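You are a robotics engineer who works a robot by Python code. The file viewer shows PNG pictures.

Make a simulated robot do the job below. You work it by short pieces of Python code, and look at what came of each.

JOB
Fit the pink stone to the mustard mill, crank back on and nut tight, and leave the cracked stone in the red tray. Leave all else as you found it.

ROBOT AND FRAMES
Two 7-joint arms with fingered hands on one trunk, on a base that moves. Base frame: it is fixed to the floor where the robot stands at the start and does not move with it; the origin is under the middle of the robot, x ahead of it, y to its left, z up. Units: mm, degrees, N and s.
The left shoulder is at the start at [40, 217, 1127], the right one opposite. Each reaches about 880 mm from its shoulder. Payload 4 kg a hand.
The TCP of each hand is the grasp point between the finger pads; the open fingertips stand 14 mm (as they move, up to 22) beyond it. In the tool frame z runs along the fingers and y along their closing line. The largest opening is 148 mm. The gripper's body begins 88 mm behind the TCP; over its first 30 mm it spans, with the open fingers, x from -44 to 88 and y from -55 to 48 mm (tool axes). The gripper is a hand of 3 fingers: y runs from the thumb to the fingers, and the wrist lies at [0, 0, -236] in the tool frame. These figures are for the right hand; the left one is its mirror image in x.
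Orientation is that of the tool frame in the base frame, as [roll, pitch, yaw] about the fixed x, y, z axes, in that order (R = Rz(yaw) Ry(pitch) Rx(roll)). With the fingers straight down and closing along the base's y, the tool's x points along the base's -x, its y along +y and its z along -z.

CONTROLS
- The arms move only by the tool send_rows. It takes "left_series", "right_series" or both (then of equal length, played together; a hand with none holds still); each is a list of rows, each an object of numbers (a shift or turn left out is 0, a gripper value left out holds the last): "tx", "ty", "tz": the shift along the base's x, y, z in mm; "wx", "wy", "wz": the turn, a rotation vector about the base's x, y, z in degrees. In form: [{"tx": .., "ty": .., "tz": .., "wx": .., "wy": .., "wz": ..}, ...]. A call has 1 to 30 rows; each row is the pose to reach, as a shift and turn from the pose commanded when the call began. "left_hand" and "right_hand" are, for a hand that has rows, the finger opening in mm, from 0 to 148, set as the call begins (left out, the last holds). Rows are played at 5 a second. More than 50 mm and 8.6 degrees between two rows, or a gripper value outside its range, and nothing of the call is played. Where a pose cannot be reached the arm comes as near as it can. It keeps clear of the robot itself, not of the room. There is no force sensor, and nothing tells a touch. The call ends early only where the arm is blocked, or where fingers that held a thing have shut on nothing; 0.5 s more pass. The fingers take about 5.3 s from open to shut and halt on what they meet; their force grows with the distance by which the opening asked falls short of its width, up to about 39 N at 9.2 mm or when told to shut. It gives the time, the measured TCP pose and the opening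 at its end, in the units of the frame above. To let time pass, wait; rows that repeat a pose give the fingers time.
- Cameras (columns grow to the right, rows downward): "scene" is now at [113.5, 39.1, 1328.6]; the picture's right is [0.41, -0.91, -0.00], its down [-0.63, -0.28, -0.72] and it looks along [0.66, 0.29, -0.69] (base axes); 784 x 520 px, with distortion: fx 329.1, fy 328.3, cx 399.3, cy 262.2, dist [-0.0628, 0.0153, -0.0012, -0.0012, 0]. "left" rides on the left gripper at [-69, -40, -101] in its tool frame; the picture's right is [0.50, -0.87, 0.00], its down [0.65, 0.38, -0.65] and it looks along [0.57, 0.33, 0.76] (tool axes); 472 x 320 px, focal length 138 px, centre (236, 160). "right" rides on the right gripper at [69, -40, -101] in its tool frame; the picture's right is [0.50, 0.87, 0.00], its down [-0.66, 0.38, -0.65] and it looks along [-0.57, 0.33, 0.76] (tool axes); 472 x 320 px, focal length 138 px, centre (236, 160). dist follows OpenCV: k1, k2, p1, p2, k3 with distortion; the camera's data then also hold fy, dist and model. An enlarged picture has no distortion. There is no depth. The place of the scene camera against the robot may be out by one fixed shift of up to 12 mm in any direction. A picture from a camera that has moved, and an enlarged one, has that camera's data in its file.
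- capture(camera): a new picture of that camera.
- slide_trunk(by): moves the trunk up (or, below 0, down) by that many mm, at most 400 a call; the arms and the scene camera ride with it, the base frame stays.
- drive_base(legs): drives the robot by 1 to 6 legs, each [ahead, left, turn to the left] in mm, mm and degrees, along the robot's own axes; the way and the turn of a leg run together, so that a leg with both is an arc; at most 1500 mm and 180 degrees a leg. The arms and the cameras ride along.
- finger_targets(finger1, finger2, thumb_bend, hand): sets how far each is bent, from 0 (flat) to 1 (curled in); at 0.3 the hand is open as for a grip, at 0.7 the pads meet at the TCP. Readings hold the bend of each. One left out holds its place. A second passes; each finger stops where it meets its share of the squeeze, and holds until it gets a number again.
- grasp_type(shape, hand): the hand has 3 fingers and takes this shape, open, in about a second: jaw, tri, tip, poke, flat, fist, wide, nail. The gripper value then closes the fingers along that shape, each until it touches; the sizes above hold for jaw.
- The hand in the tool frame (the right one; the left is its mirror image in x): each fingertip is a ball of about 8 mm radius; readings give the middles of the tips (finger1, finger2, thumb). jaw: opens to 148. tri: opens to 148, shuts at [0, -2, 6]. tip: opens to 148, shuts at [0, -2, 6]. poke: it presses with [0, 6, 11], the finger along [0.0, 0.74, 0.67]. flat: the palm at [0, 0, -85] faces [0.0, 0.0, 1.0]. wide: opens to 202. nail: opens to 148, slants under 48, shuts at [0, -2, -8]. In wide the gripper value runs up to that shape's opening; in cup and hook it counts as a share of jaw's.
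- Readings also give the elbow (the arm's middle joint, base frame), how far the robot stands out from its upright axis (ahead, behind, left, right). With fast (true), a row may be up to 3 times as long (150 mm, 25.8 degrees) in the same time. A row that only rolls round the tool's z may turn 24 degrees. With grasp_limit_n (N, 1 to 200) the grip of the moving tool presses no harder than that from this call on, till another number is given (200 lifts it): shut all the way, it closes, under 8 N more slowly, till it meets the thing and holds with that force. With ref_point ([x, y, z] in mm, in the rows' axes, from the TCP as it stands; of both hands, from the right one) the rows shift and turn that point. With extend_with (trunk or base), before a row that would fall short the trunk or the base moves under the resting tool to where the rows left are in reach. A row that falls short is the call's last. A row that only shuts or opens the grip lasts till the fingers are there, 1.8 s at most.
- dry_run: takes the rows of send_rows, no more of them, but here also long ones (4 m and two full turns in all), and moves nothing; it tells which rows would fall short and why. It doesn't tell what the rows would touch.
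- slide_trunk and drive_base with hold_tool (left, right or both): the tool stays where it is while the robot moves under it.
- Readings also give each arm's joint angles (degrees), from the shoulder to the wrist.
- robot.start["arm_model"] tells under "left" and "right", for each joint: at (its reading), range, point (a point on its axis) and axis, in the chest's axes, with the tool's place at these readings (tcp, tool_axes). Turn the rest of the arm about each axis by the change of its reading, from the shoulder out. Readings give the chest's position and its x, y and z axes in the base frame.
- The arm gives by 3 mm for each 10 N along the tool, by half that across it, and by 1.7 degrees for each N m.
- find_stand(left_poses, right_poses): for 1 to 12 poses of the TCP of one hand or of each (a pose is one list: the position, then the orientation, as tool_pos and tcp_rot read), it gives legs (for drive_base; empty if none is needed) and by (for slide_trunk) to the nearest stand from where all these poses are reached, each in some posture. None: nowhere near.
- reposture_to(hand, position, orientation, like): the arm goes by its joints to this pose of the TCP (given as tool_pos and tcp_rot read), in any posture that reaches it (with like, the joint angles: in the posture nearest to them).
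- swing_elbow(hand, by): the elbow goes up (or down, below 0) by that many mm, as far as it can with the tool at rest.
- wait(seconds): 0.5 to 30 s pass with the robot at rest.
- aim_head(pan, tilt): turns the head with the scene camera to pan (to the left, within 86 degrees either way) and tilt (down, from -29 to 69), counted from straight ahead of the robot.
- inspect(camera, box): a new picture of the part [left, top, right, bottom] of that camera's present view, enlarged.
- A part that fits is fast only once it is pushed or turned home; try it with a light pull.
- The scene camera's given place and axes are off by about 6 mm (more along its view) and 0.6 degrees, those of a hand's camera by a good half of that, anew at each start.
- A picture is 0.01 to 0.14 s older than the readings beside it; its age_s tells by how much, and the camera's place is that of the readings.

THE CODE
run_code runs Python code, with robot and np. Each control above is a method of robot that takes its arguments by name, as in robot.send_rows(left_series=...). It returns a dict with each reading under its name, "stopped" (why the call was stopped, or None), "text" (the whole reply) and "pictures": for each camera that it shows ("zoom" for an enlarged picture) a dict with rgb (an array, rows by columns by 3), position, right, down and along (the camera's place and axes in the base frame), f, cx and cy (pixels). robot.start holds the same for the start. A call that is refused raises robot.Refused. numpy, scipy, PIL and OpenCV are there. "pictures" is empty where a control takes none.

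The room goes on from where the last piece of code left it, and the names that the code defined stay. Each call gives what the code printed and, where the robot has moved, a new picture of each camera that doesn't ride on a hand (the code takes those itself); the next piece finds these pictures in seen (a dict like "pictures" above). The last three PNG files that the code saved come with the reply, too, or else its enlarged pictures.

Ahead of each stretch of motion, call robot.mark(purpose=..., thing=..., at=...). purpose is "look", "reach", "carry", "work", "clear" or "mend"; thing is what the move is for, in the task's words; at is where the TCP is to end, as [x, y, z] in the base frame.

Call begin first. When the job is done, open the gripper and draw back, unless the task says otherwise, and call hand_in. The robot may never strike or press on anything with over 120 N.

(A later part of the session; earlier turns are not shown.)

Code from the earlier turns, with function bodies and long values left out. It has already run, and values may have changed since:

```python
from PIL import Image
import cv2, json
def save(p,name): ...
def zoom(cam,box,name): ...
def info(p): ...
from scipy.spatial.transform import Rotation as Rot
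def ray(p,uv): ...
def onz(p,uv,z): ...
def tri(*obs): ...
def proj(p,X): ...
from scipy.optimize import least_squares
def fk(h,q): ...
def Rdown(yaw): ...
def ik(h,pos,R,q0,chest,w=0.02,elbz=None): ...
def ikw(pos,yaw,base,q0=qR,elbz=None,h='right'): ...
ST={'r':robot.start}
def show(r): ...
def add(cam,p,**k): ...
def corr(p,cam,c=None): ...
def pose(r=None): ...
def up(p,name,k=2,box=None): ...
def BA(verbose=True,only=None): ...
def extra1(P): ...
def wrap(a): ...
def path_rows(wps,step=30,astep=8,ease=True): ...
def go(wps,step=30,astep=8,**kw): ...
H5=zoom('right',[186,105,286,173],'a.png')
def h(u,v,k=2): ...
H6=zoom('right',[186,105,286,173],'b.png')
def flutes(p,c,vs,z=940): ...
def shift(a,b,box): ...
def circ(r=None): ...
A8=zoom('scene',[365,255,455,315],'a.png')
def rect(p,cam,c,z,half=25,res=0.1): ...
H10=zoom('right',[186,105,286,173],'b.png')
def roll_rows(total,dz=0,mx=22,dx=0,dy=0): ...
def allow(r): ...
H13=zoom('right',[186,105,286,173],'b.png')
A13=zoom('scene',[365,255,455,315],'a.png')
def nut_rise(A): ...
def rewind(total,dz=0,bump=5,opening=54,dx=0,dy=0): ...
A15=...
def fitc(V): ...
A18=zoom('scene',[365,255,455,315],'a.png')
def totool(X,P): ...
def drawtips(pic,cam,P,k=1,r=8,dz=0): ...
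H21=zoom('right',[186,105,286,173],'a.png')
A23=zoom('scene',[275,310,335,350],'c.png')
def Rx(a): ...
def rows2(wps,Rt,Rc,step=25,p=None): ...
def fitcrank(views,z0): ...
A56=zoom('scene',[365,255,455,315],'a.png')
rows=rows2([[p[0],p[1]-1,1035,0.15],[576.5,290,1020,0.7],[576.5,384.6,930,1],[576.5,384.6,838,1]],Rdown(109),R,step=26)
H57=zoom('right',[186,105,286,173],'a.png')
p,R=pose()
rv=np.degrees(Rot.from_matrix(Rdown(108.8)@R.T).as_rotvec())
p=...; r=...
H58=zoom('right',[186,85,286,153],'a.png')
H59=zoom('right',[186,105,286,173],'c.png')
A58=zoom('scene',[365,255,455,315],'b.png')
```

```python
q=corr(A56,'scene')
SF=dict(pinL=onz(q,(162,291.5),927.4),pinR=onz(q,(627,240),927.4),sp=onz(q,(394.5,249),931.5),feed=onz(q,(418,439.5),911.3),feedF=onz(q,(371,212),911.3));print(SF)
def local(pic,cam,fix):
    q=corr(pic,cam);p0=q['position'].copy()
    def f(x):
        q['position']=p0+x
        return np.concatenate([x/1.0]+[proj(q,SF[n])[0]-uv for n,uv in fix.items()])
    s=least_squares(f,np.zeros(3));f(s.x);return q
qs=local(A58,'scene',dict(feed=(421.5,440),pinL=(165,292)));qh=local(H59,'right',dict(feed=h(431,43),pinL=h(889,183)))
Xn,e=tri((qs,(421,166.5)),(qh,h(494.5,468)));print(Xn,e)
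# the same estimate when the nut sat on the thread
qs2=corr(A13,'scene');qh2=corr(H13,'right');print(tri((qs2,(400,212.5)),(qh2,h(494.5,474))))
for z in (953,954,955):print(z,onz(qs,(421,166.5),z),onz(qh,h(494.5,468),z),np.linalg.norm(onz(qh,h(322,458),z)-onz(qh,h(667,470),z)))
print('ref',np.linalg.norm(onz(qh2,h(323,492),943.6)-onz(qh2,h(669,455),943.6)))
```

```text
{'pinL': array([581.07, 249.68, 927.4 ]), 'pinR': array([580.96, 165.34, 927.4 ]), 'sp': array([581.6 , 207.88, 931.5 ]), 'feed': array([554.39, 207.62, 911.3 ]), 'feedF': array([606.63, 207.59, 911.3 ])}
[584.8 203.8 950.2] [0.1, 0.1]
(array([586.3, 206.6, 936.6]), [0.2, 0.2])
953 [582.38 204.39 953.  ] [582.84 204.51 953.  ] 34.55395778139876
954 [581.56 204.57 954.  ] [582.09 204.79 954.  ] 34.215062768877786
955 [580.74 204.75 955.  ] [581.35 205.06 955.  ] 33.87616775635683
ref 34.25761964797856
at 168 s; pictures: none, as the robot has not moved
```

```python
r=robot.send_rows(right_series=[dict(tx=-0.2,ty=3.2,tz=z) for z in (0,-0.5,-2,-4,-6,-8)]);show(r);print(circ())
def nutpos(A):
    im=np.array(A['rgb']).astype(float);g=cv2.GaussianBlur(im,(0,0),1.2)
    m=((g[...,0]<105)&(g[...,1]<70)&(g[...,2]<0.55*g[...,0]+3)).astype(np.uint8);m[:140]=0;m[260:]=0;m[:,:350]=0;m[:,460:]=0
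    m=cv2.morphologyEx(m,cv2.MORPH_CLOSE,np.ones((5,9),np.uint8))
    c=max(cv2.findContours(m,cv2.RETR_EXTERNAL,cv2.CHAIN_APPROX_NONE)[0],key=cv2.contourArea);M=cv2.moments(cv2.convexHull(c));u=np.array([M['m10'],M['m01']])/M['m00']
    s,cc=shift(A56,A,[355,400,485,500])
    return u-s,M['m00'],cc
q=corr(A56,'scene')
def nutz(A):
    u,a,cc=nutpos(A);zs=np.arange(935,960,0.05);U=proj(q,np.c_[np.tile(SF['sp'][:2],(len(zs),1)),zs]);i=np.argmin(np.linalg.norm(U-u,axis=1));return round(zs[i],2),(u-U[i]).round(1),a,cc
H60=zoom('right',[186,105,286,173],'a.png'); up(H60,'a.png')
A60=zoom('scene',[365,255,455,315],'b.png');print(nutz(A58),nutz(A60))
```

```text
t 169.8 stop None pos [581.7, 208.1, 945.9] rot [-179.6, -0.1, 128.9] gap 30.5 tips [[18.8, 9.8, 4.8], [-18.1, 11.2, 5.1], [0.2, -20.7, 5.0]] bend [0.63, 0.63, 0.62] q [117.3, 36.6, -113.6, 123.6, -100.2, 86.8, -152.2] elb [562.9, -62.3, 1258.9]
(array([-0.03,  0.36]), 21.1, array([581.97, 208.29, 940.93]))
(np.float64(954.85), array([18.8,  0.8]), 1516.5, 0.989) (np.float64(946.85), array([0.6, 0. ]), 1496.5, 0.982)
at 170 s; pictures: scene, a.png, b.png
```

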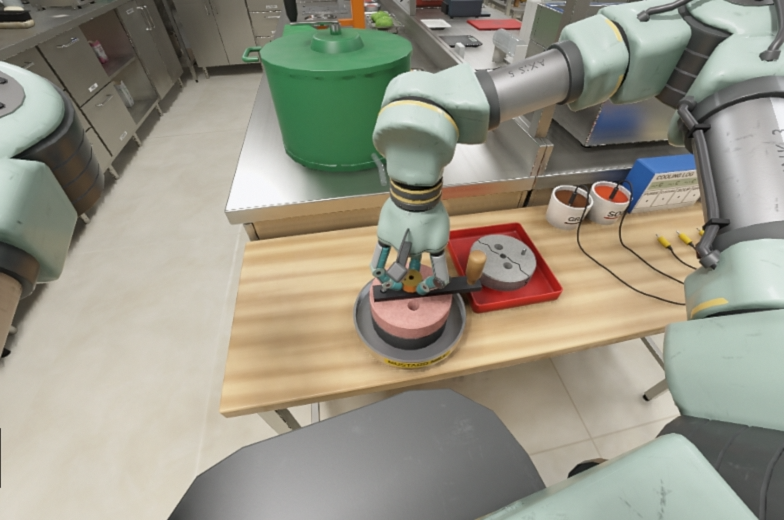

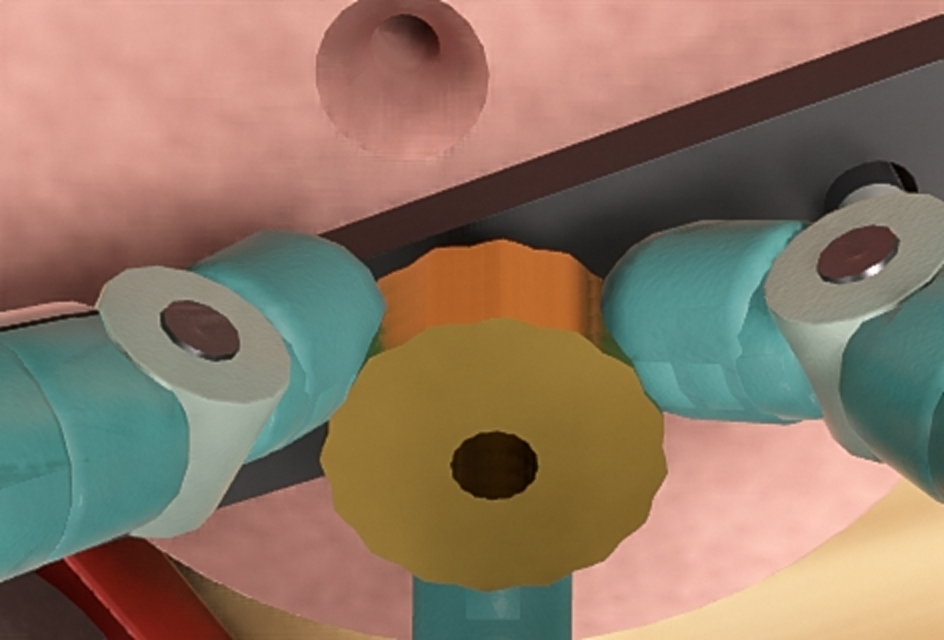

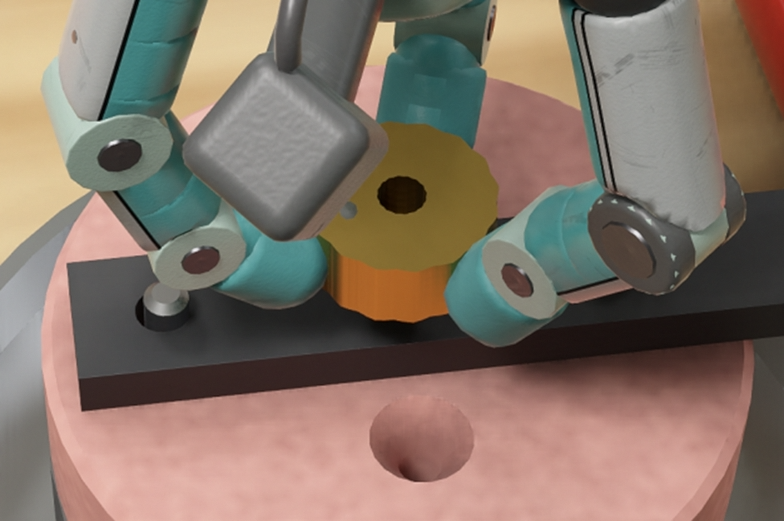

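```python
for n,A in (('A8',A8),('A13',A13),('A15',A15)):
    try: print(n,nutz(A))
    except Exception as e: print(n,'no fit')
robot.mark(purpose='work',thing='nut',at=[581.4,208.2,939])
rows=roll_rows(-330,-1.2)
for i,w in enumerate(rows): w['tz']-=min(1.8,0.45*(i+1))
r=robot.send_rows(right_series=rows);show(r);print(circ());allow(r)
H61=zoom('right',[186,105,286,173],'a.png'); up(H61,'a.png')
A61=zoom('scene',[365,255,455,315],'b.png');print(nutz(A61))
```

```text
A8 (np.float64(942.3), array([3.2, 0.1]), 1422.0, 0.992)
A13 (np.float64(943.2), array([3.2, 0.2]), 1479.0, 0.983)
A15 (np.float64(944.55), array([3. , 0.2]), 1496.0, 0.982)
t 173.7 stop None pos [581.7, 209.9, 944.1] rot [-179.8, -0.3, 158.6] gap 30.6 tips [[18.8, 10.5, 4.8], [-18.1, 11.2, 5.1], [0.1, -21.0, 4.7]] bend [0.64, 0.64, 0.62] q [94.4, 39.1, -84.0, 123.4, -121.7, 117.7, 168.4] elb [581.6, -67.7, 1152.0]
(array([0.15, 0.27]), 21.3, array([581.63, 210.2 , 939.23]))
["right joints allow a turn about the tool's z of: [30.0, -350.0]"]
(np.float64(945.6), array([ 0.7, -0. ]), 1485.5, 0.96)
at 174 s; pictures: scene, a.png, b.png
```

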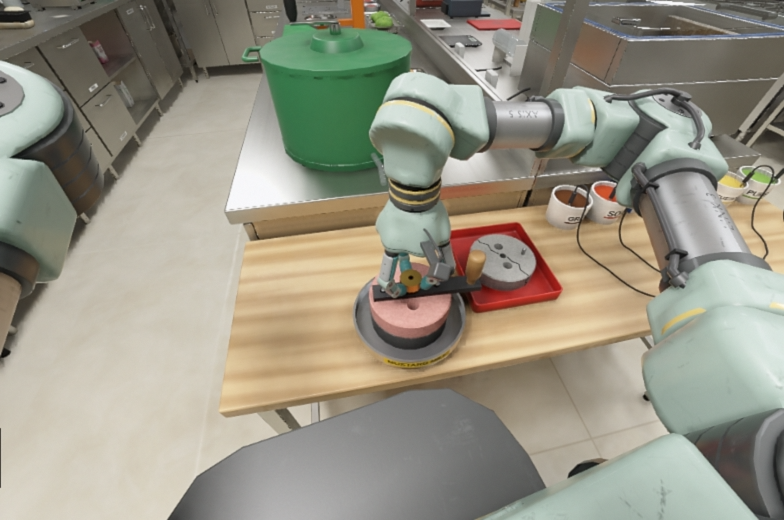

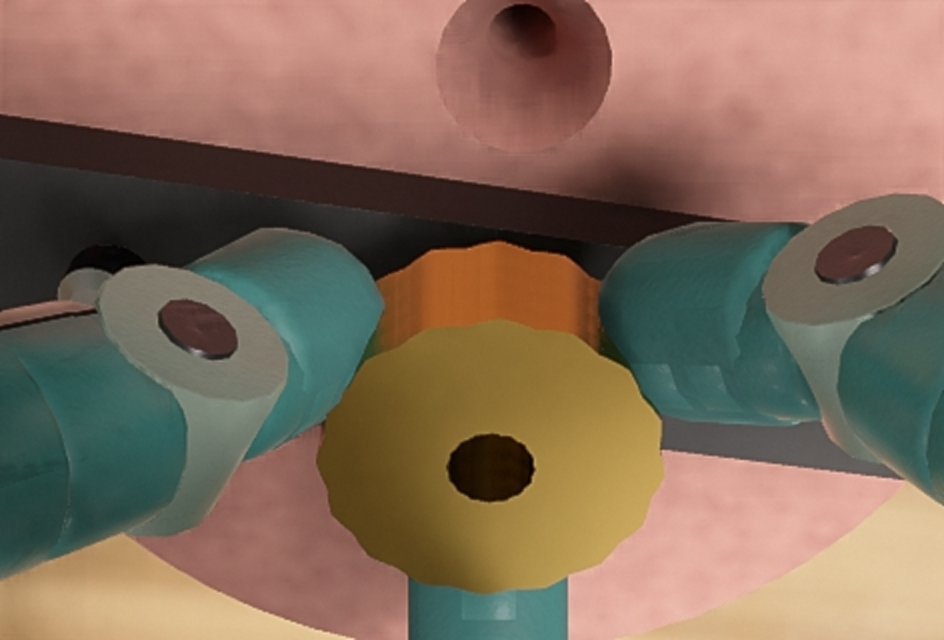

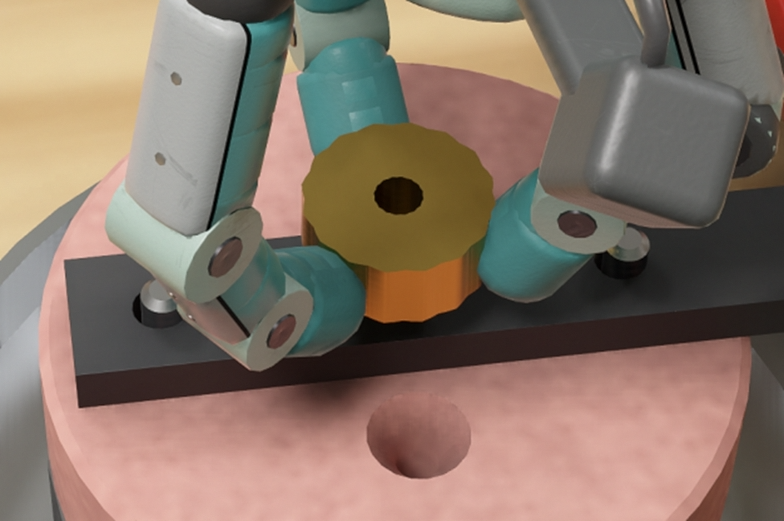

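```python
s_sp,_=shift(A56,A18,[376,236,414,285]);s_f,_=shift(A56,A18,[355,400,485,500]);print(s_sp,s_f)
ZT=942.3-0.1+(s_sp[1]-s_f[1])/3.7;print('tight at',ZT)
zn=945.6;dz=-0.3
for k in range(2):
    if zn-1.25<ZT+0.35: break
    r=rewind(330,dz=dz,dy=-0.3 if k==0 else 0)
    if r['stopped'] or r['right_finger_gap']<50: break
    r=robot.send_rows(right_series=[dict(tz=0)],right_hand=24);show(r);print(circ())
    if not(27<r['right_finger_gap']<34 and np.linalg.norm(circ()[0])<3.5): break
    r=robot.send_rows(right_series=roll_rows(-330,-1.3));show(r);print(circ())
    A62=zoom('scene',[365,255,455,315],'b.png');res=nutz(A62);print('NUT',res);dz=0
    if r['stopped'] or not 0.7<zn-res[0]<1.75: break
    zn=res[0]
H62=zoom('right',[186,105,286,173],'a.png'); up(H62,'a.png')
```

```text
[8.07 2.55] [6.22 2.5 ]
tight at 942.2133782464105
t 178.7 stop None pos [580.9, 209.9, 940.3] rot [-179.6, -0.3, 129.3] gap 54.9 tips [[30.0, 16.2, 6.0], [-30.4, 16.8, 6.4], [-0.6, -35.1, 4.6]] bend [0.56, 0.56, 0.55] q [116.5, 36.6, -113.5, 123.8, -100.9, 86.6, -151.9] elb [560.1, -60.1, 1255.6]
t 180.4 stop None pos [582.3, 207.7, 940.2] rot [-179.7, -0.3, 129.0] gap 30.2 tips [[18.0, 11.0, 4.7], [-18.5, 10.8, 5.0], [0.4, -21.7, 6.0]] bend [0.63, 0.63, 0.62] q [116.4, 36.6, -113.5, 123.8, -101.0, 86.5, -151.7] elb [561.7, -58.7, 1255.1]
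(array([-0.19, -0.3 ]), 21.4, array([582.15, 207.37, 934.97]))
t 184.4 stop None pos [580.8, 208.4, 939.0] rot [-179.7, 0.0, 158.6] gap 30.4 tips [[18.0, 11.0, 4.7], [-19.5, 10.4, 5.0], [0.4, -21.7, 6.0]] bend [0.63, 0.63, 0.62] q [93.6, 39.1, -83.8, 124.0, -122.7, 117.7, 169.0] elb [581.4, -69.4, 1149.1]
(array([-0.58, -0.09]), 21.6, array([581.3 , 208.08, 933.77]))
NUT (np.float64(944.55), array([0.6, 0.1]), 1488.5, 0.962)
t 189.3 stop None pos [581.6, 210.2, 941.2] rot [-179.9, -0.1, 129.2] gap 55.2 tips [[30.2, 17.5, 5.0], [-30.6, 17.4, 6.0], [-0.1, -35.0, 6.0]] bend [0.56, 0.56, 0.55] q [116.2, 36.6, -113.0, 123.6, -101.2, 87.1, -152.0] elb [561.1, -58.9, 1253.1]
t 190.7 stop None pos [582.1, 209.5, 941.1] rot [-179.8, -0.1, 129.0] gap 32.8 tips [[17.7, 10.2, 4.0], [-17.3, 11.1, 4.1], [-0.2, -20.8, 4.5]] bend [0.64, 0.64, 0.61] q [116.1, 36.6, -113.0, 123.7, -101.3, 87.1, -151.7] elb [560.2, -61.9, 1252.0]
(array([-0.08, -0.2 ]), 20.6, array([581.98, 209.31, 936.9 ]))
t 194.7 stop None pos [580.1, 209.0, 939.6] rot [-179.7, -0.2, 158.7] gap 33.3 tips [[16.6, 10.6, 4.5], [-19.2, 10.3, 4.5], [-0.2, -20.8, 4.5]] bend [0.64, 0.64, 0.61] q [92.4, 39.0, -82.5, 123.9, -123.7, 119.0, 168.2] elb [582.9, -69.3, 1143.3]
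(array([-1.21, -0.06]), 20.8, array([581.18, 208.48, 935.1 ]))
NUT (np.float64(943.2), array([ 0.7, -0. ]), 1473.0, 0.966)
at 195 s; pictures: scene, b.png, a.png
```

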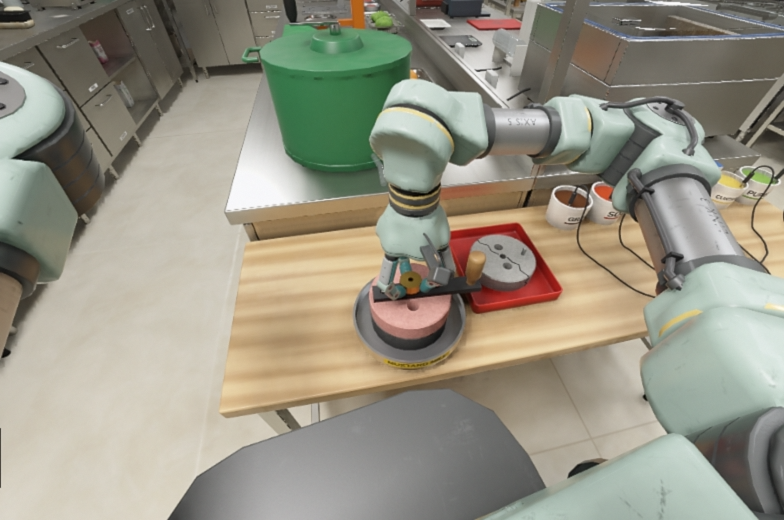

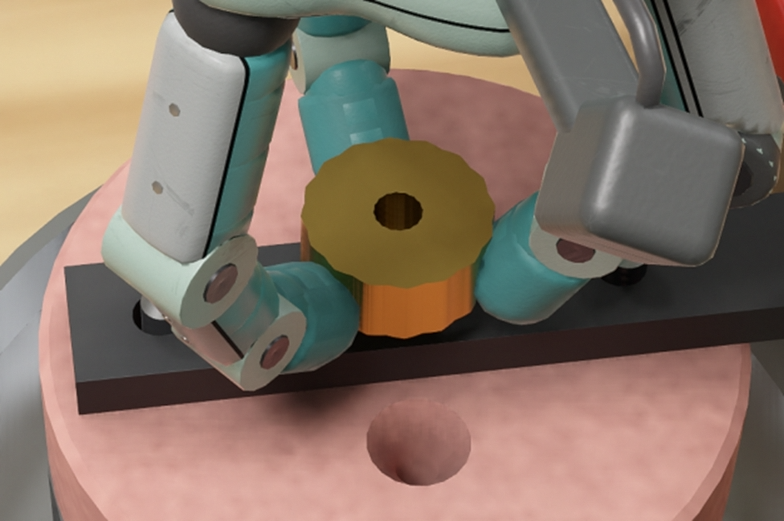

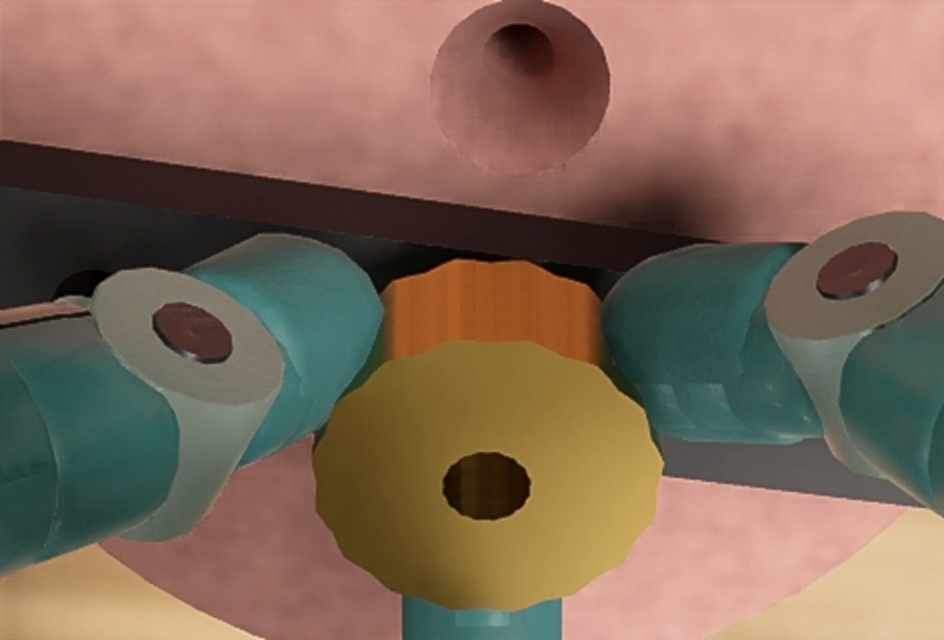

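```python
def lag(r=None):
    T=np.array((r or ST['r'])['right_fingertips'],float);a=np.radians([30,150,-90]);return (-T[:,0]*np.sin(a)+T[:,1]*np.cos(a)).round(1)
r=rewind(330,dz=0,bump=6)
r=robot.send_rows(right_series=[dict(tz=0)],right_hand=23);show(r);print(circ(),lag())
H63=zoom('right',[186,105,286,173],'c.png'); up(H63,'c.png')
if 27<r['right_finger_gap']<34 and np.linalg.norm(circ()[0])<3.5:
    r=robot.send_rows(right_series=roll_rows(-270,-1.0));show(r);print(circ(),lag())
A64=zoom('scene',[365,255,455,315],'b.png')
H64=zoom('right',[186,105,286,173],'a.png'); up(H64,'a.png')
```

```text
t 200.3 stop None pos [581.6, 210.4, 938.7] rot [-179.8, -0.2, 129.0] gap 53.9 tips [[29.4, 16.4, 6.4], [-29.7, 16.8, 4.5], [-0.5, -35.3, 6.1]] bend [0.56, 0.56, 0.55] q [116.1, 36.4, -113.6, 123.8, -101.1, 86.3, -151.3] elb [564.0, -61.1, 1252.0]
t 202.3 stop None pos [580.1, 210.1, 938.6] rot [-179.8, -0.2, 129.0] gap 29.9 tips [[16.9, 10.1, 5.8], [-19.5, 11.3, 5.8], [0.3, -21.1, 4.1]] bend [0.64, 0.63, 0.62] q [116.0, 36.3, -113.7, 123.9, -101.3, 86.2, -151.1] elb [564.0, -61.1, 1252.0]
(array([-1.65, -0.04]), 21.1, array([581.08, 208.79, 933.36])) [ 0.3 -0.   0.3]
t 205.6 stop None pos [580.5, 208.6, 937.2] rot [-179.8, -0.3, -141.2] gap 29.9 tips [[18.3, 10.4, 5.1], [-19.0, 11.8, 5.2], [0.8, -20.0, 4.6]] bend [0.64, 0.63, 0.62] q [97.4, 39.4, -89.4, 123.9, -118.8, 111.8, 111.2] elb [577.2, -67.7, 1164.6]
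(array([-0.72,  1.11]), 21.2, array([580.36, 209.89, 932.23])) [-0.1 -0.7  0.8]
at 206 s; pictures: scene, c.png, b.png, a.png
```

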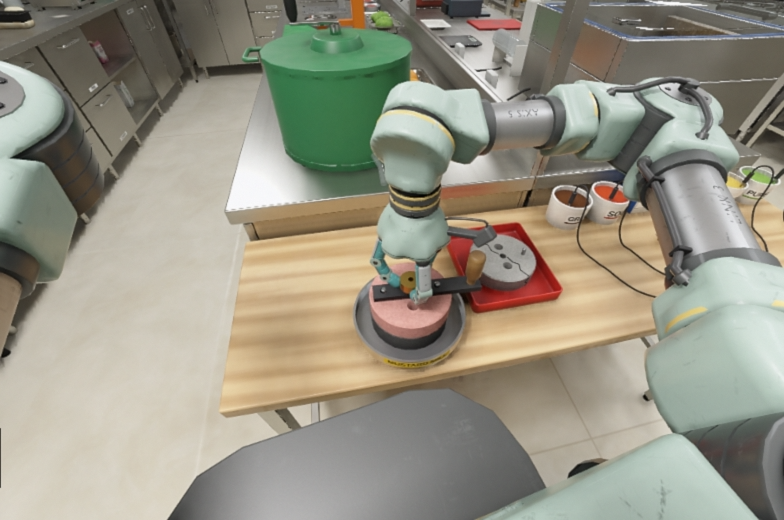

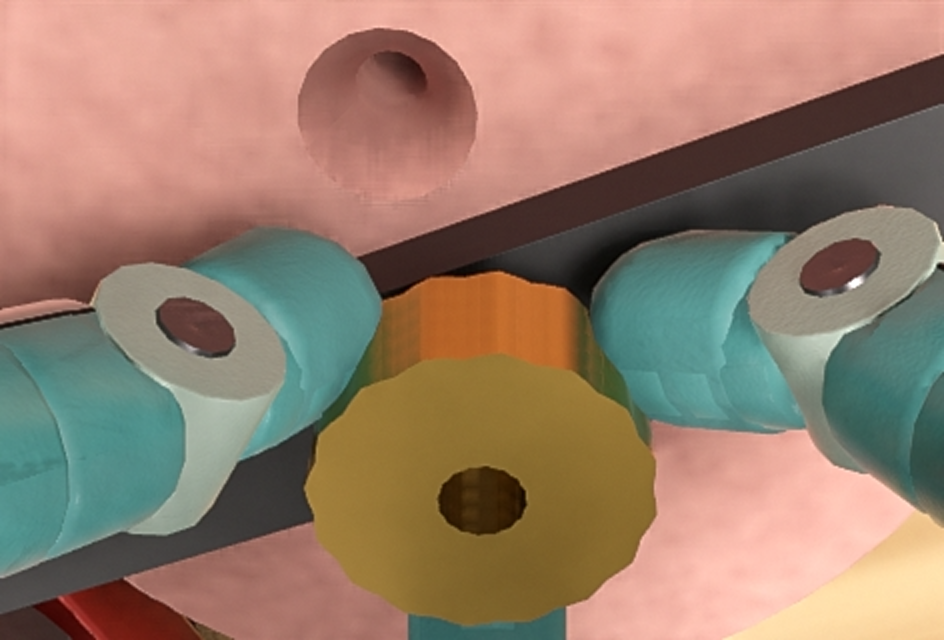

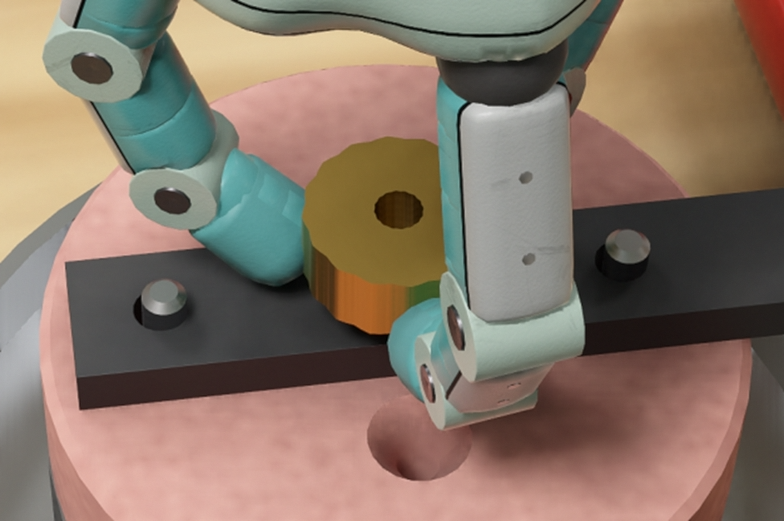

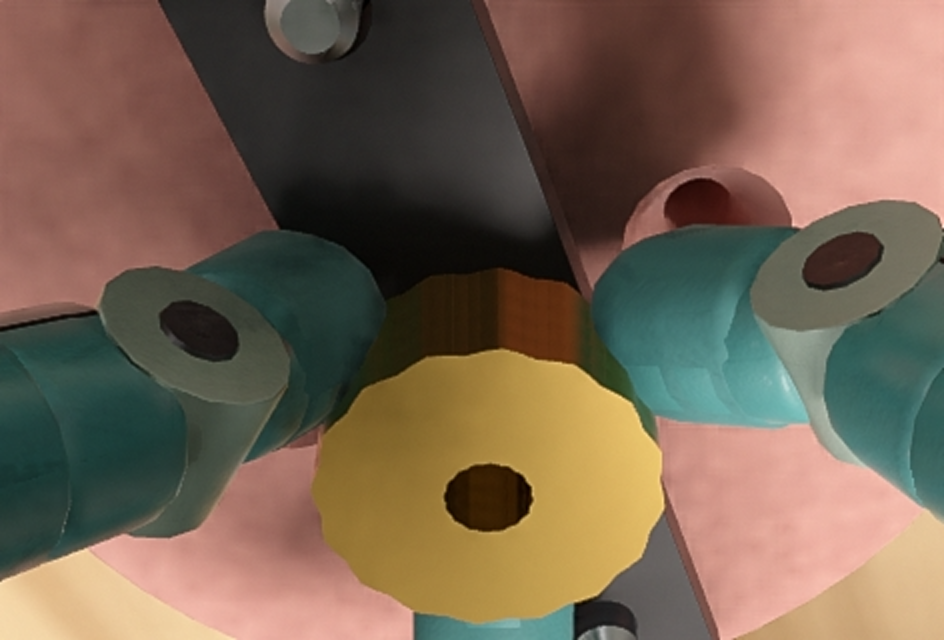

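```python
for k in range(3):
    r=robot.send_rows(right_series=[dict(wz=-8),dict(wz=-18),dict(wz=-25)]);show(r);print(circ(),lag());allow(r)
    if r['stopped'] or lag()[:2].mean()<-1.8: break
A65=zoom('scene',[365,255,455,315],'b.png')
H65=zoom('right',[186,105,286,173],'a.png'); up(H65,'a.png')
try: print(nutz(A65))
except Exception as e: print('no fit')
```

```text
t 206.7 stop None pos [580.1, 208.9, 937.2] rot [179.9, -0.6, -166.5] gap 30.4 tips [[18.3, 10.4, 5.1], [-19.4, 11.5, 4.1], [0.7, -20.5, 4.9]] bend [0.64, 0.63, 0.62] q [94.9, 39.4, -86.5, 123.8, -120.6, 114.4, 135.2] elb [578.9, -70.6, 1155.1]
(array([-0.84,  0.84]), 21.4, array([580.68, 209.91, 932.49])) [-0.1 -0.3  0.7]
["right joints allow a turn about the tool's z of: [70.0, -310.0]"]
t 207.7 stop None pos [581.4, 209.9, 936.9] rot [-179.8, -0.3, 168.5] gap 30.4 tips [[16.2, 10.3, 4.5], [-19.4, 11.5, 4.1], [0.7, -20.5, 4.9]] bend [0.64, 0.63, 0.62] q [92.2, 39.1, -83.1, 123.9, -123.8, 118.4, 158.5] elb [581.3, -67.7, 1143.3]
(array([-1.96,  0.14]), 20.8, array([583.32, 209.64, 932.39])) [ 0.8 -0.3  0.7]
["right joints allow a turn about the tool's z of: [40.0, -340.0]"]
t 208.8 stop None pos [580.8, 210.1, 937.2] rot [-179.4, -0.4, 143.8] gap 30.2 tips [[16.2, 10.3, 4.5], [-19.4, 11.5, 4.1], [0.7, -20.5, 4.9]] bend [0.64, 0.63, 0.62] q [81.8, 37.0, -69.7, 123.7, -137.1, 135.4, 173.4] elb [583.0, -59.2, 1095.3]
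(array([-1.96,  0.14]), 20.8, array([582.41, 209.03, 932.69])) [ 0.8 -0.3  0.7]
["right joints allow a turn about the tool's z of: [20.0, -360.0]"]
no fit
at 209 s; pictures: scene, b.png, a.png
```

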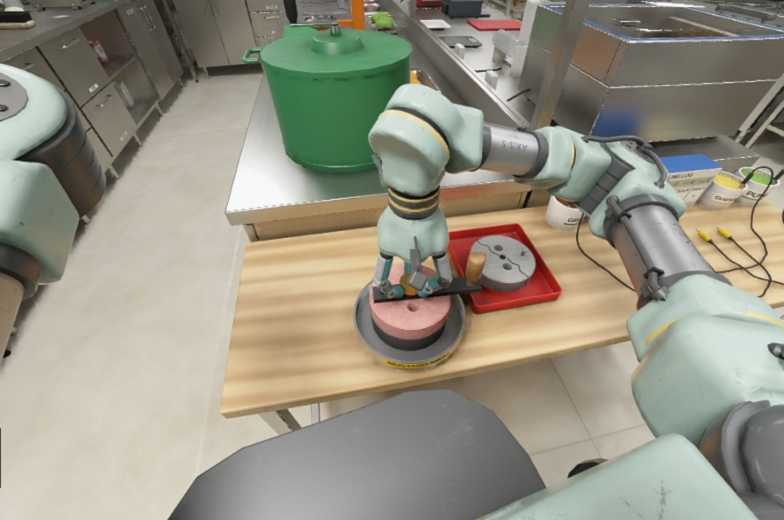

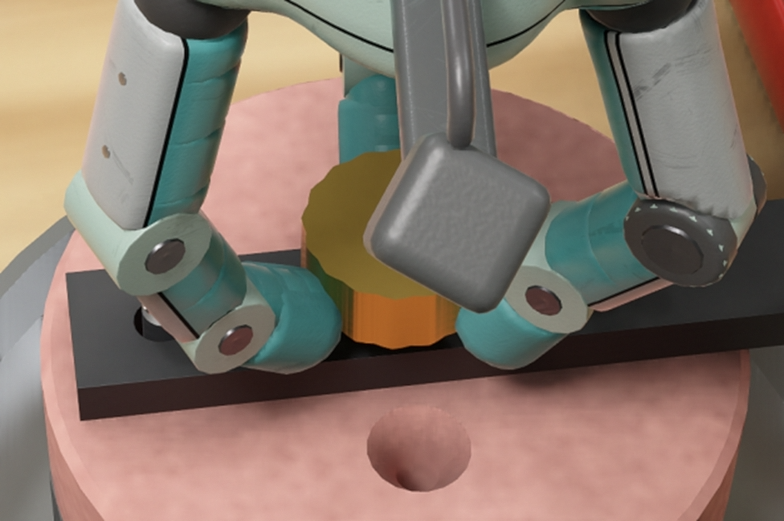

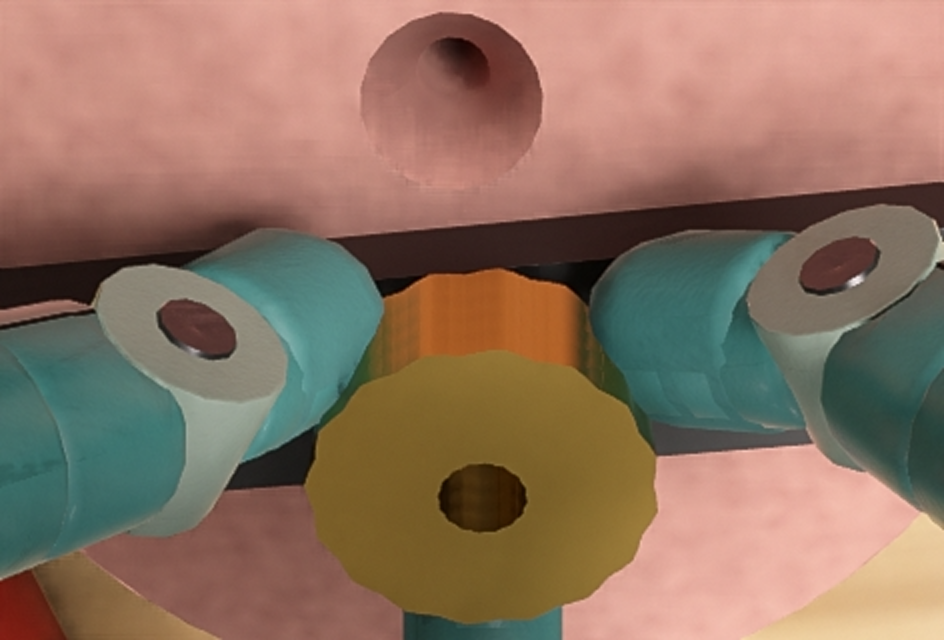

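```python
r=rewind(200,dz=0.8,bump=7,dx=0.3,dy=-0.7)
r=robot.send_rows(right_series=[dict(tz=0)],right_hand=23);show(r);print(circ(),lag())
H66=zoom('right',[186,105,286,173],'c.png'); up(H66,'c.png')
SEQ=[(0,H66,dict(r))];tot=0
if 27<r['right_finger_gap']<34 and np.linalg.norm(circ()[0])<3.5:
    for k in range(6):
        r=robot.send_rows(right_series=[dict(wz=-9),dict(wz=-21),dict(wz=-30)]);tot+=30;show(r);print(tot,circ(),lag())
        H67=zoom('right',[186,105,286,173],'a.png'); SEQ.append((tot,H67,dict(r)))
        if r['stopped'] or lag()[:2].mean()<-1.5: break
up(H67,'a.png')
A67=zoom('scene',[365,255,455,315],'b.png')
try: print(nutz(A67))
except Exception as e: print('no fit')
```

```text
t 212.5 stop None pos [582.4, 210.6, 939.9] rot [179.9, -0.4, -15.8] gap 55.3 tips [[29.9, 18.1, 6.2], [-30.0, 17.7, 5.6], [-0.4, -34.9, 6.7]] bend [0.56, 0.56, 0.55] q [103.5, 39.1, -97.1, 124.0, -113.3, 103.2, -10.7] elb [574.1, -68.2, 1194.2]
t 213.9 stop None pos [582.1, 209.1, 938.2] rot [179.9, -0.2, -15.9] gap 34.1 tips [[16.8, 10.2, 4.8], [-19.8, 11.3, 5.0], [-0.2, -20.1, 2.5]] bend [0.64, 0.63, 0.61] q [103.3, 39.1, -97.1, 124.0, -113.4, 103.1, -10.4] elb [573.2, -73.0, 1194.0]
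(array([-1.8 ,  0.72]), 20.9, array([580.18, 208.89, 934.09])) [ 0.4  0.1 -0.2]
Traceback (most recent call last):
  File "code76", line 11, in <module>
    up(H67,'a.png')
       ^^^
NameError: name 'H67' is not defined
at 214 s; pictures: scene, c.png
```

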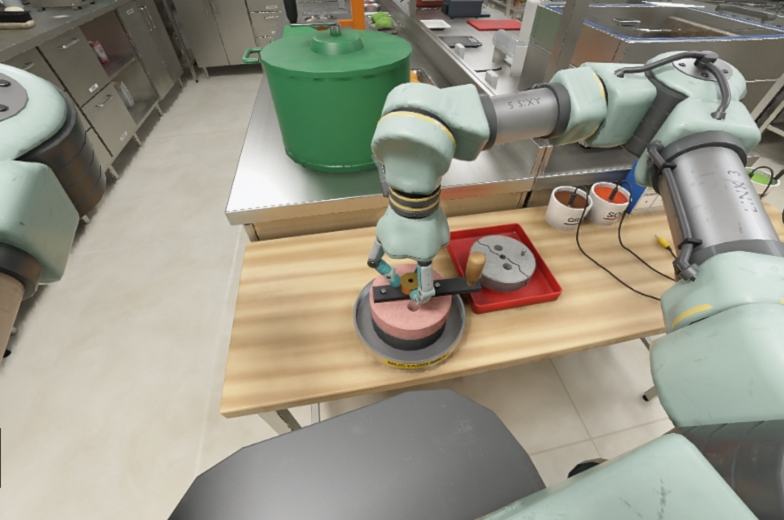

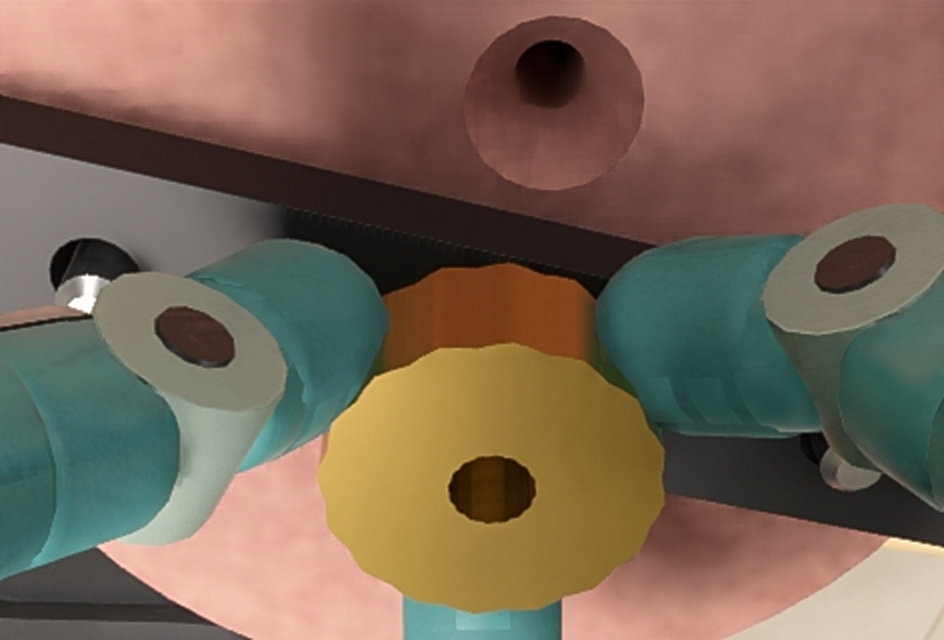

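```python
for k in range(6):
    r=robot.send_rows(right_series=[dict(wz=-9),dict(wz=-21),dict(wz=-30)]);tot+=30;show(r);print(tot,circ(),lag())
    H67=zoom('right',[186,105,286,173],'a.png'); SEQ.append((tot,H67,dict(r)))
    if r['stopped'] or lag()[:2].mean()<-1.5: break
up(H67,'a.png')
A67=zoom('scene',[365,255,455,315],'b.png')
try: print(nutz(A67))
except Exception as e: print('no fit')
```

```text
t 215.0 stop None pos [581.7, 208.8, 939.0] rot [179.9, -0.2, -46.1] gap 34.1 tips [[18.4, 9.7, 3.9], [-19.3, 10.3, 4.7], [-0.2, -20.1, 2.5]] bend [0.64, 0.63, 0.61] q [100.7, 39.3, -93.7, 124.0, -115.8, 106.9, 18.2] elb [576.4, -69.0, 1182.6]
30 (array([-0.6 ,  0.85]), 21.0, array([580.68, 208.62, 935.3 ])) [-0.8  0.7 -0.2]
t 216.2 stop None pos [581.6, 208.3, 939.0] rot [179.9, -0.2, -76.2] gap 34.2 tips [[18.4, 9.7, 3.9], [-19.3, 10.3, 4.7], [-0.2, -20.1, 2.5]] bend [0.64, 0.63, 0.61] q [97.8, 39.4, -90.0, 123.9, -118.5, 110.8, 46.6] elb [579.8, -70.5, 1167.6]
60 (array([-0.6 ,  0.85]), 21.0, array([580.63, 208.66, 935.3 ])) [-0.8  0.7 -0.2]
t 217.3 stop None pos [581.4, 208.9, 938.7] rot [180.0, -0.4, -105.7] gap 34.2 tips [[18.9, 9.5, 3.4], [-16.6, 11.7, 3.4], [-0.2, -20.1, 2.5]] bend [0.64, 0.64, 0.61] q [94.7, 39.2, -86.2, 123.9, -121.5, 115.1, 74.3] elb [583.2, -68.4, 1153.6]
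90 (array([0.52, 0.4 ]), 20.5, array([580.87, 208.49, 935.6 ])) [-1.2 -1.8 -0.2]
t 218.5 stop None pos [582.6, 207.9, 937.7] rot [-179.7, -0.5, -135.6] gap 34.0 tips [[20.1, 3.0, 3.2], [-13.6, 17.5, 3.8], [-0.2, -20.1, 2.5]] bend [0.65, 0.64, 0.61] q [91.5, 39.0, -82.1, 124.0, -125.0, 119.9, 102.0] elb [582.9, -67.1, 1140.1]
120 (array([-0.78,  0.88]), 21.0, array([582.53, 209.04, 934.52])) [-7.5 -8.4 -0.2]
(np.float64(941.55), array([ 0.7, -0.1]), 1422.0, 0.988)
at 218 s; pictures: scene, a.png, b.png
```

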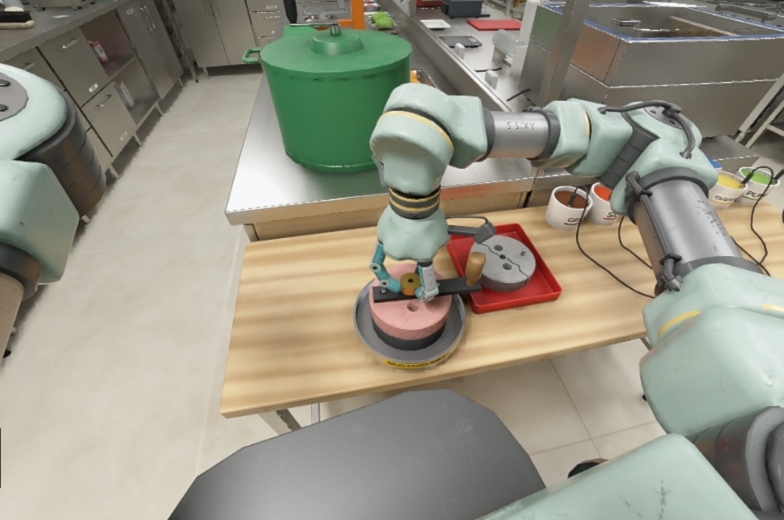

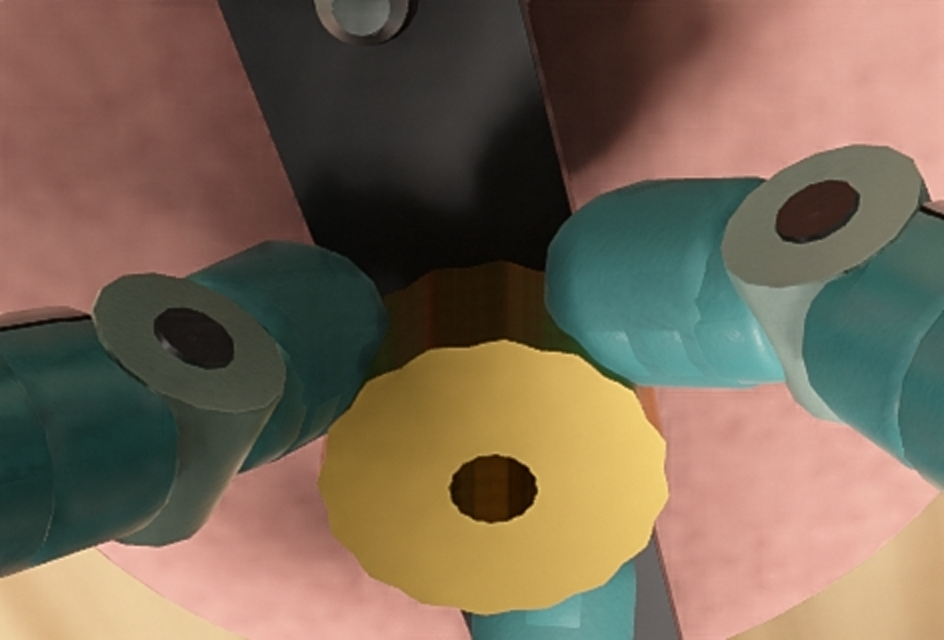

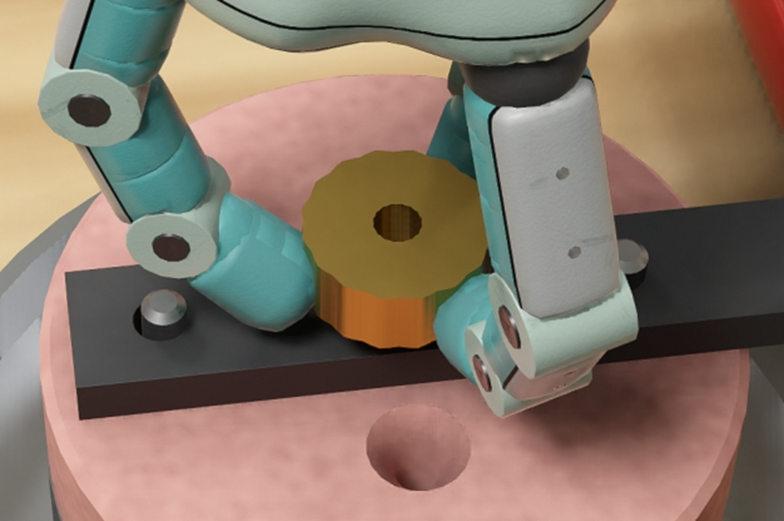

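```python
def nutangle(H,z=942,c=None):
    im=np.array(H['rgb']).astype(float);g=cv2.GaussianBlur(im,(0,0),1.0)
    q=corr(H,'right');C=onz(q,h(*(c or (493,489))),z)
    for it in range(3):
        th=np.radians(np.arange(0,360,1.0));rr=np.arange(14.5,19.5,0.05)
        X=C+np.stack([np.outer(np.cos(th),rr),np.outer(np.sin(th),rr),np.zeros((360,len(rr)))],-1)
        uv=proj(q,X.reshape(-1,3)).reshape(360,len(rr),2).astype(np.float32)
        P=cv2.remap(im.astype(np.float32),uv[...,0],uv[...,1],cv2.INTER_CUBIC)
        G=-np.gradient(cv2.GaussianBlur(P[...,0]*0.3+P[...,1]-P[...,2],(0,0),1.0),axis=1)
        e=rr[np.argmax(G,axis=1)]
        A=np.c_[np.ones(360),np.cos(th),np.sin(th),np.cos(16*th),np.sin(16*th)]
        s=least_squares(lambda x:A@x-e,[16.7,0,0,0,0],loss='cauchy',f_scale=0.15).x;C=C+[s[1],s[2],0]
    return round(np.degrees(np.arctan2(s[4],s[3]))/16%22.5,1),round(np.hypot(s[3],s[4]),2)
for t,H,_ in SEQ: a=nutangle(H);print(t,a,round((a[0]+t)%22.5,1))
print('start',nutangle(H5,c=(487.5,504)),'after 20',nutangle(H6,c=(459.5,517)),'after slip',nutangle(H10,c=(482,374)))
Image.fromarray(np.vstack([np.hstack([SEQ[i][1]['rgb'] for i in (1,2)]),np.hstack([SEQ[i][1]['rgb'] for i in (3,4)])]).astype(np.uint8)).save('a.png')
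```

```text
0 (np.float64(8.3), np.float64(0.26)) 8.3
30 (np.float64(1.5), np.float64(0.26)) 9.0
60 (np.float64(16.6), np.float64(0.26)) 9.1
90 (np.float64(14.5), np.float64(0.27)) 14.5
120 (np.float64(4.2), np.float64(0.26)) 11.7
start (np.float64(11.6), np.float64(0.27)) after 20 (np.float64(14.4), np.float64(0.26)) after slip (np.float64(2.0), np.float64(0.25))
at 218 s; pictures: a.png
```

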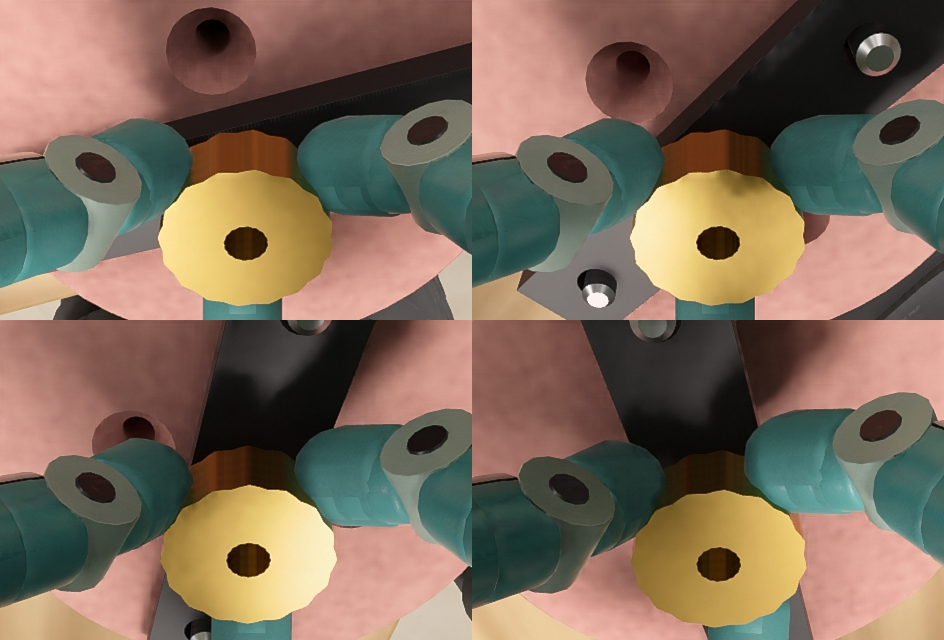

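```python
r=robot.send_rows(right_series=[dict(wz=-5),dict(wz=-11),dict(wz=-16)]);tot+=16;show(r);print(tot,circ(),lag())
H68=zoom('right',[186,105,286,173],'a.png'); SEQ.append((tot,H68,dict(r)));up(H68,'a.png');print(nutangle(H68))
A68=zoom('scene',[335,255,485,355],'b.png')
```

```text
t 219.7 stop None pos [582.2, 208.5, 937.8] rot [179.9, -0.1, -150.6] gap 33.9 tips [[21.4, 2.0, 2.7], [-18.6, 10.9, 3.5], [-0.2, -20.1, 2.5]] bend [0.65, 0.64, 0.61] q [89.6, 39.0, -79.6, 123.9, -126.8, 122.2, 115.6] elb [582.6, -68.4, 1131.9]
136 (array([0.21, 1.1 ]), 21.2, array([581.47, 209.36, 934.9 ])) [-9.  -0.1 -0.2]
(np.float64(19.9), np.float64(0.26))
at 220 s; pictures: scene, a.png, b.png
```

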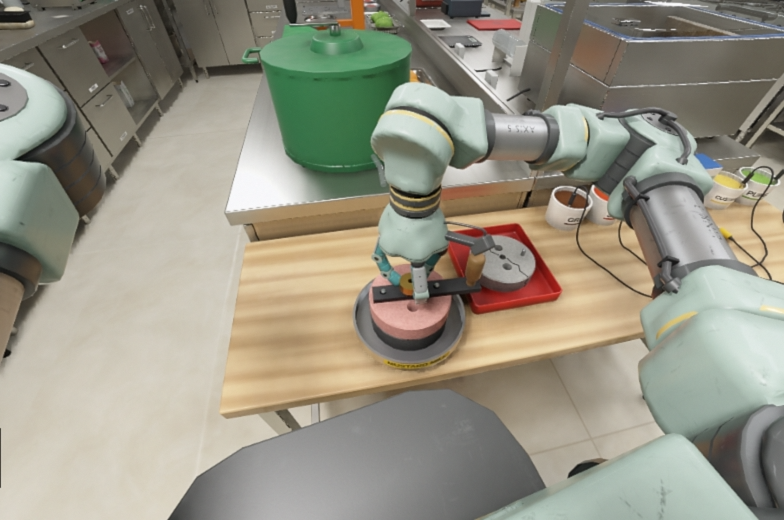

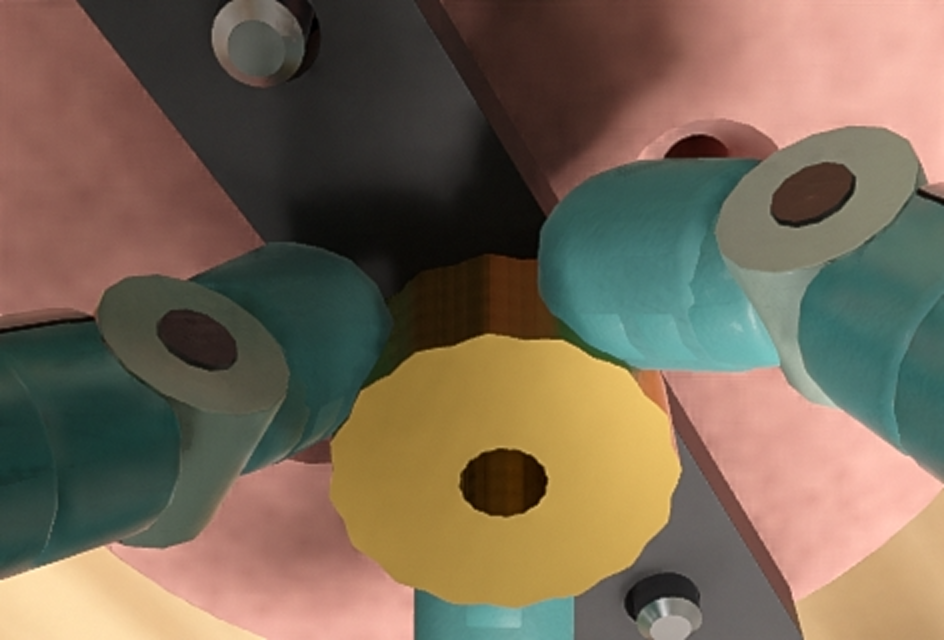

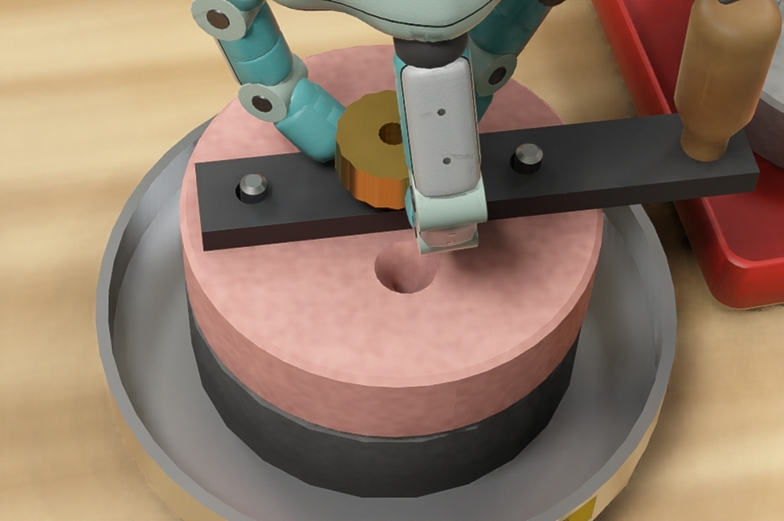

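```python
r=robot.send_rows(right_series=[dict(tz=0),dict(tz=0),dict(tz=0),dict(wz=8,tz=0.3),dict(wz=15,tz=0.5)],right_hand=46);show(r)
H69=zoom('right',[186,105,286,173],'c.png');print('free',nutangle(H69))
r=robot.send_rows(right_series=[dict(tz=0)],right_hand=19);show(r);print(circ(),lag())
H69=zoom('right',[186,105,286,173],'c.png');up(H69,'c.png');print(nutangle(H69))
r=robot.send_rows(right_series=[dict(wz=a) for a in (-4,-10,-16,-22,-27,-30)]);show(r);print(circ(),lag())
H70=zoom('right',[186,105,286,173],'a.png');up(H70,'a.png');print(nutangle(H70))
A70=zoom('scene',[335,255,485,355],'b.png')
```

```text
t 222.0 stop None pos [582.4, 207.8, 939.0] rot [-179.9, -0.4, -137.2] gap 45.3 tips [[26.8, 15.4, 6.1], [-26.3, 14.7, 5.4], [0.4, -31.2, 5.9]] bend [0.58, 0.58, 0.58] q [91.4, 39.1, -81.7, 123.8, -124.9, 120.1, 103.2] elb [580.5, -65.6, 1144.3]
free (np.float64(20.1), np.float64(0.27))
t 223.2 stop None pos [582.4, 207.9, 938.5] rot [180.0, -0.3, -137.3] gap 29.0 tips [[17.3, 10.2, 5.0], [-18.4, 9.7, 5.1], [0.0, -19.6, 4.4]] bend [0.63, 0.63, 0.62] q [91.3, 39.1, -81.7, 123.7, -124.9, 120.1, 103.4] elb [580.5, -65.6, 1144.3]
(array([-0.42,  0.56]), 20.2, array([582.31, 208.58, 933.66])) [ 0.2  0.8 -0. ]
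(np.float64(20.0), np.float64(0.26))
t 225.0 stop None pos [580.9, 207.2, 938.5] rot [-179.8, -0.2, -166.9] gap 29.0 tips [[19.8, 2.9, 4.4], [-14.0, 16.6, 4.1], [0.0, -19.7, 3.8]] bend [0.65, 0.64, 0.62] q [87.9, 38.6, -77.4, 124.2, -129.1, 125.3, 130.6] elb [580.1, -66.5, 1122.4]
(array([-0.69,  0.88]), 20.6, array([581.37, 208.2 , 934.39])) [-7.4 -7.4 -0. ]
(np.float64(20.1), np.float64(0.27))
at 225 s; pictures: scene, c.png, a.png, b.png
```

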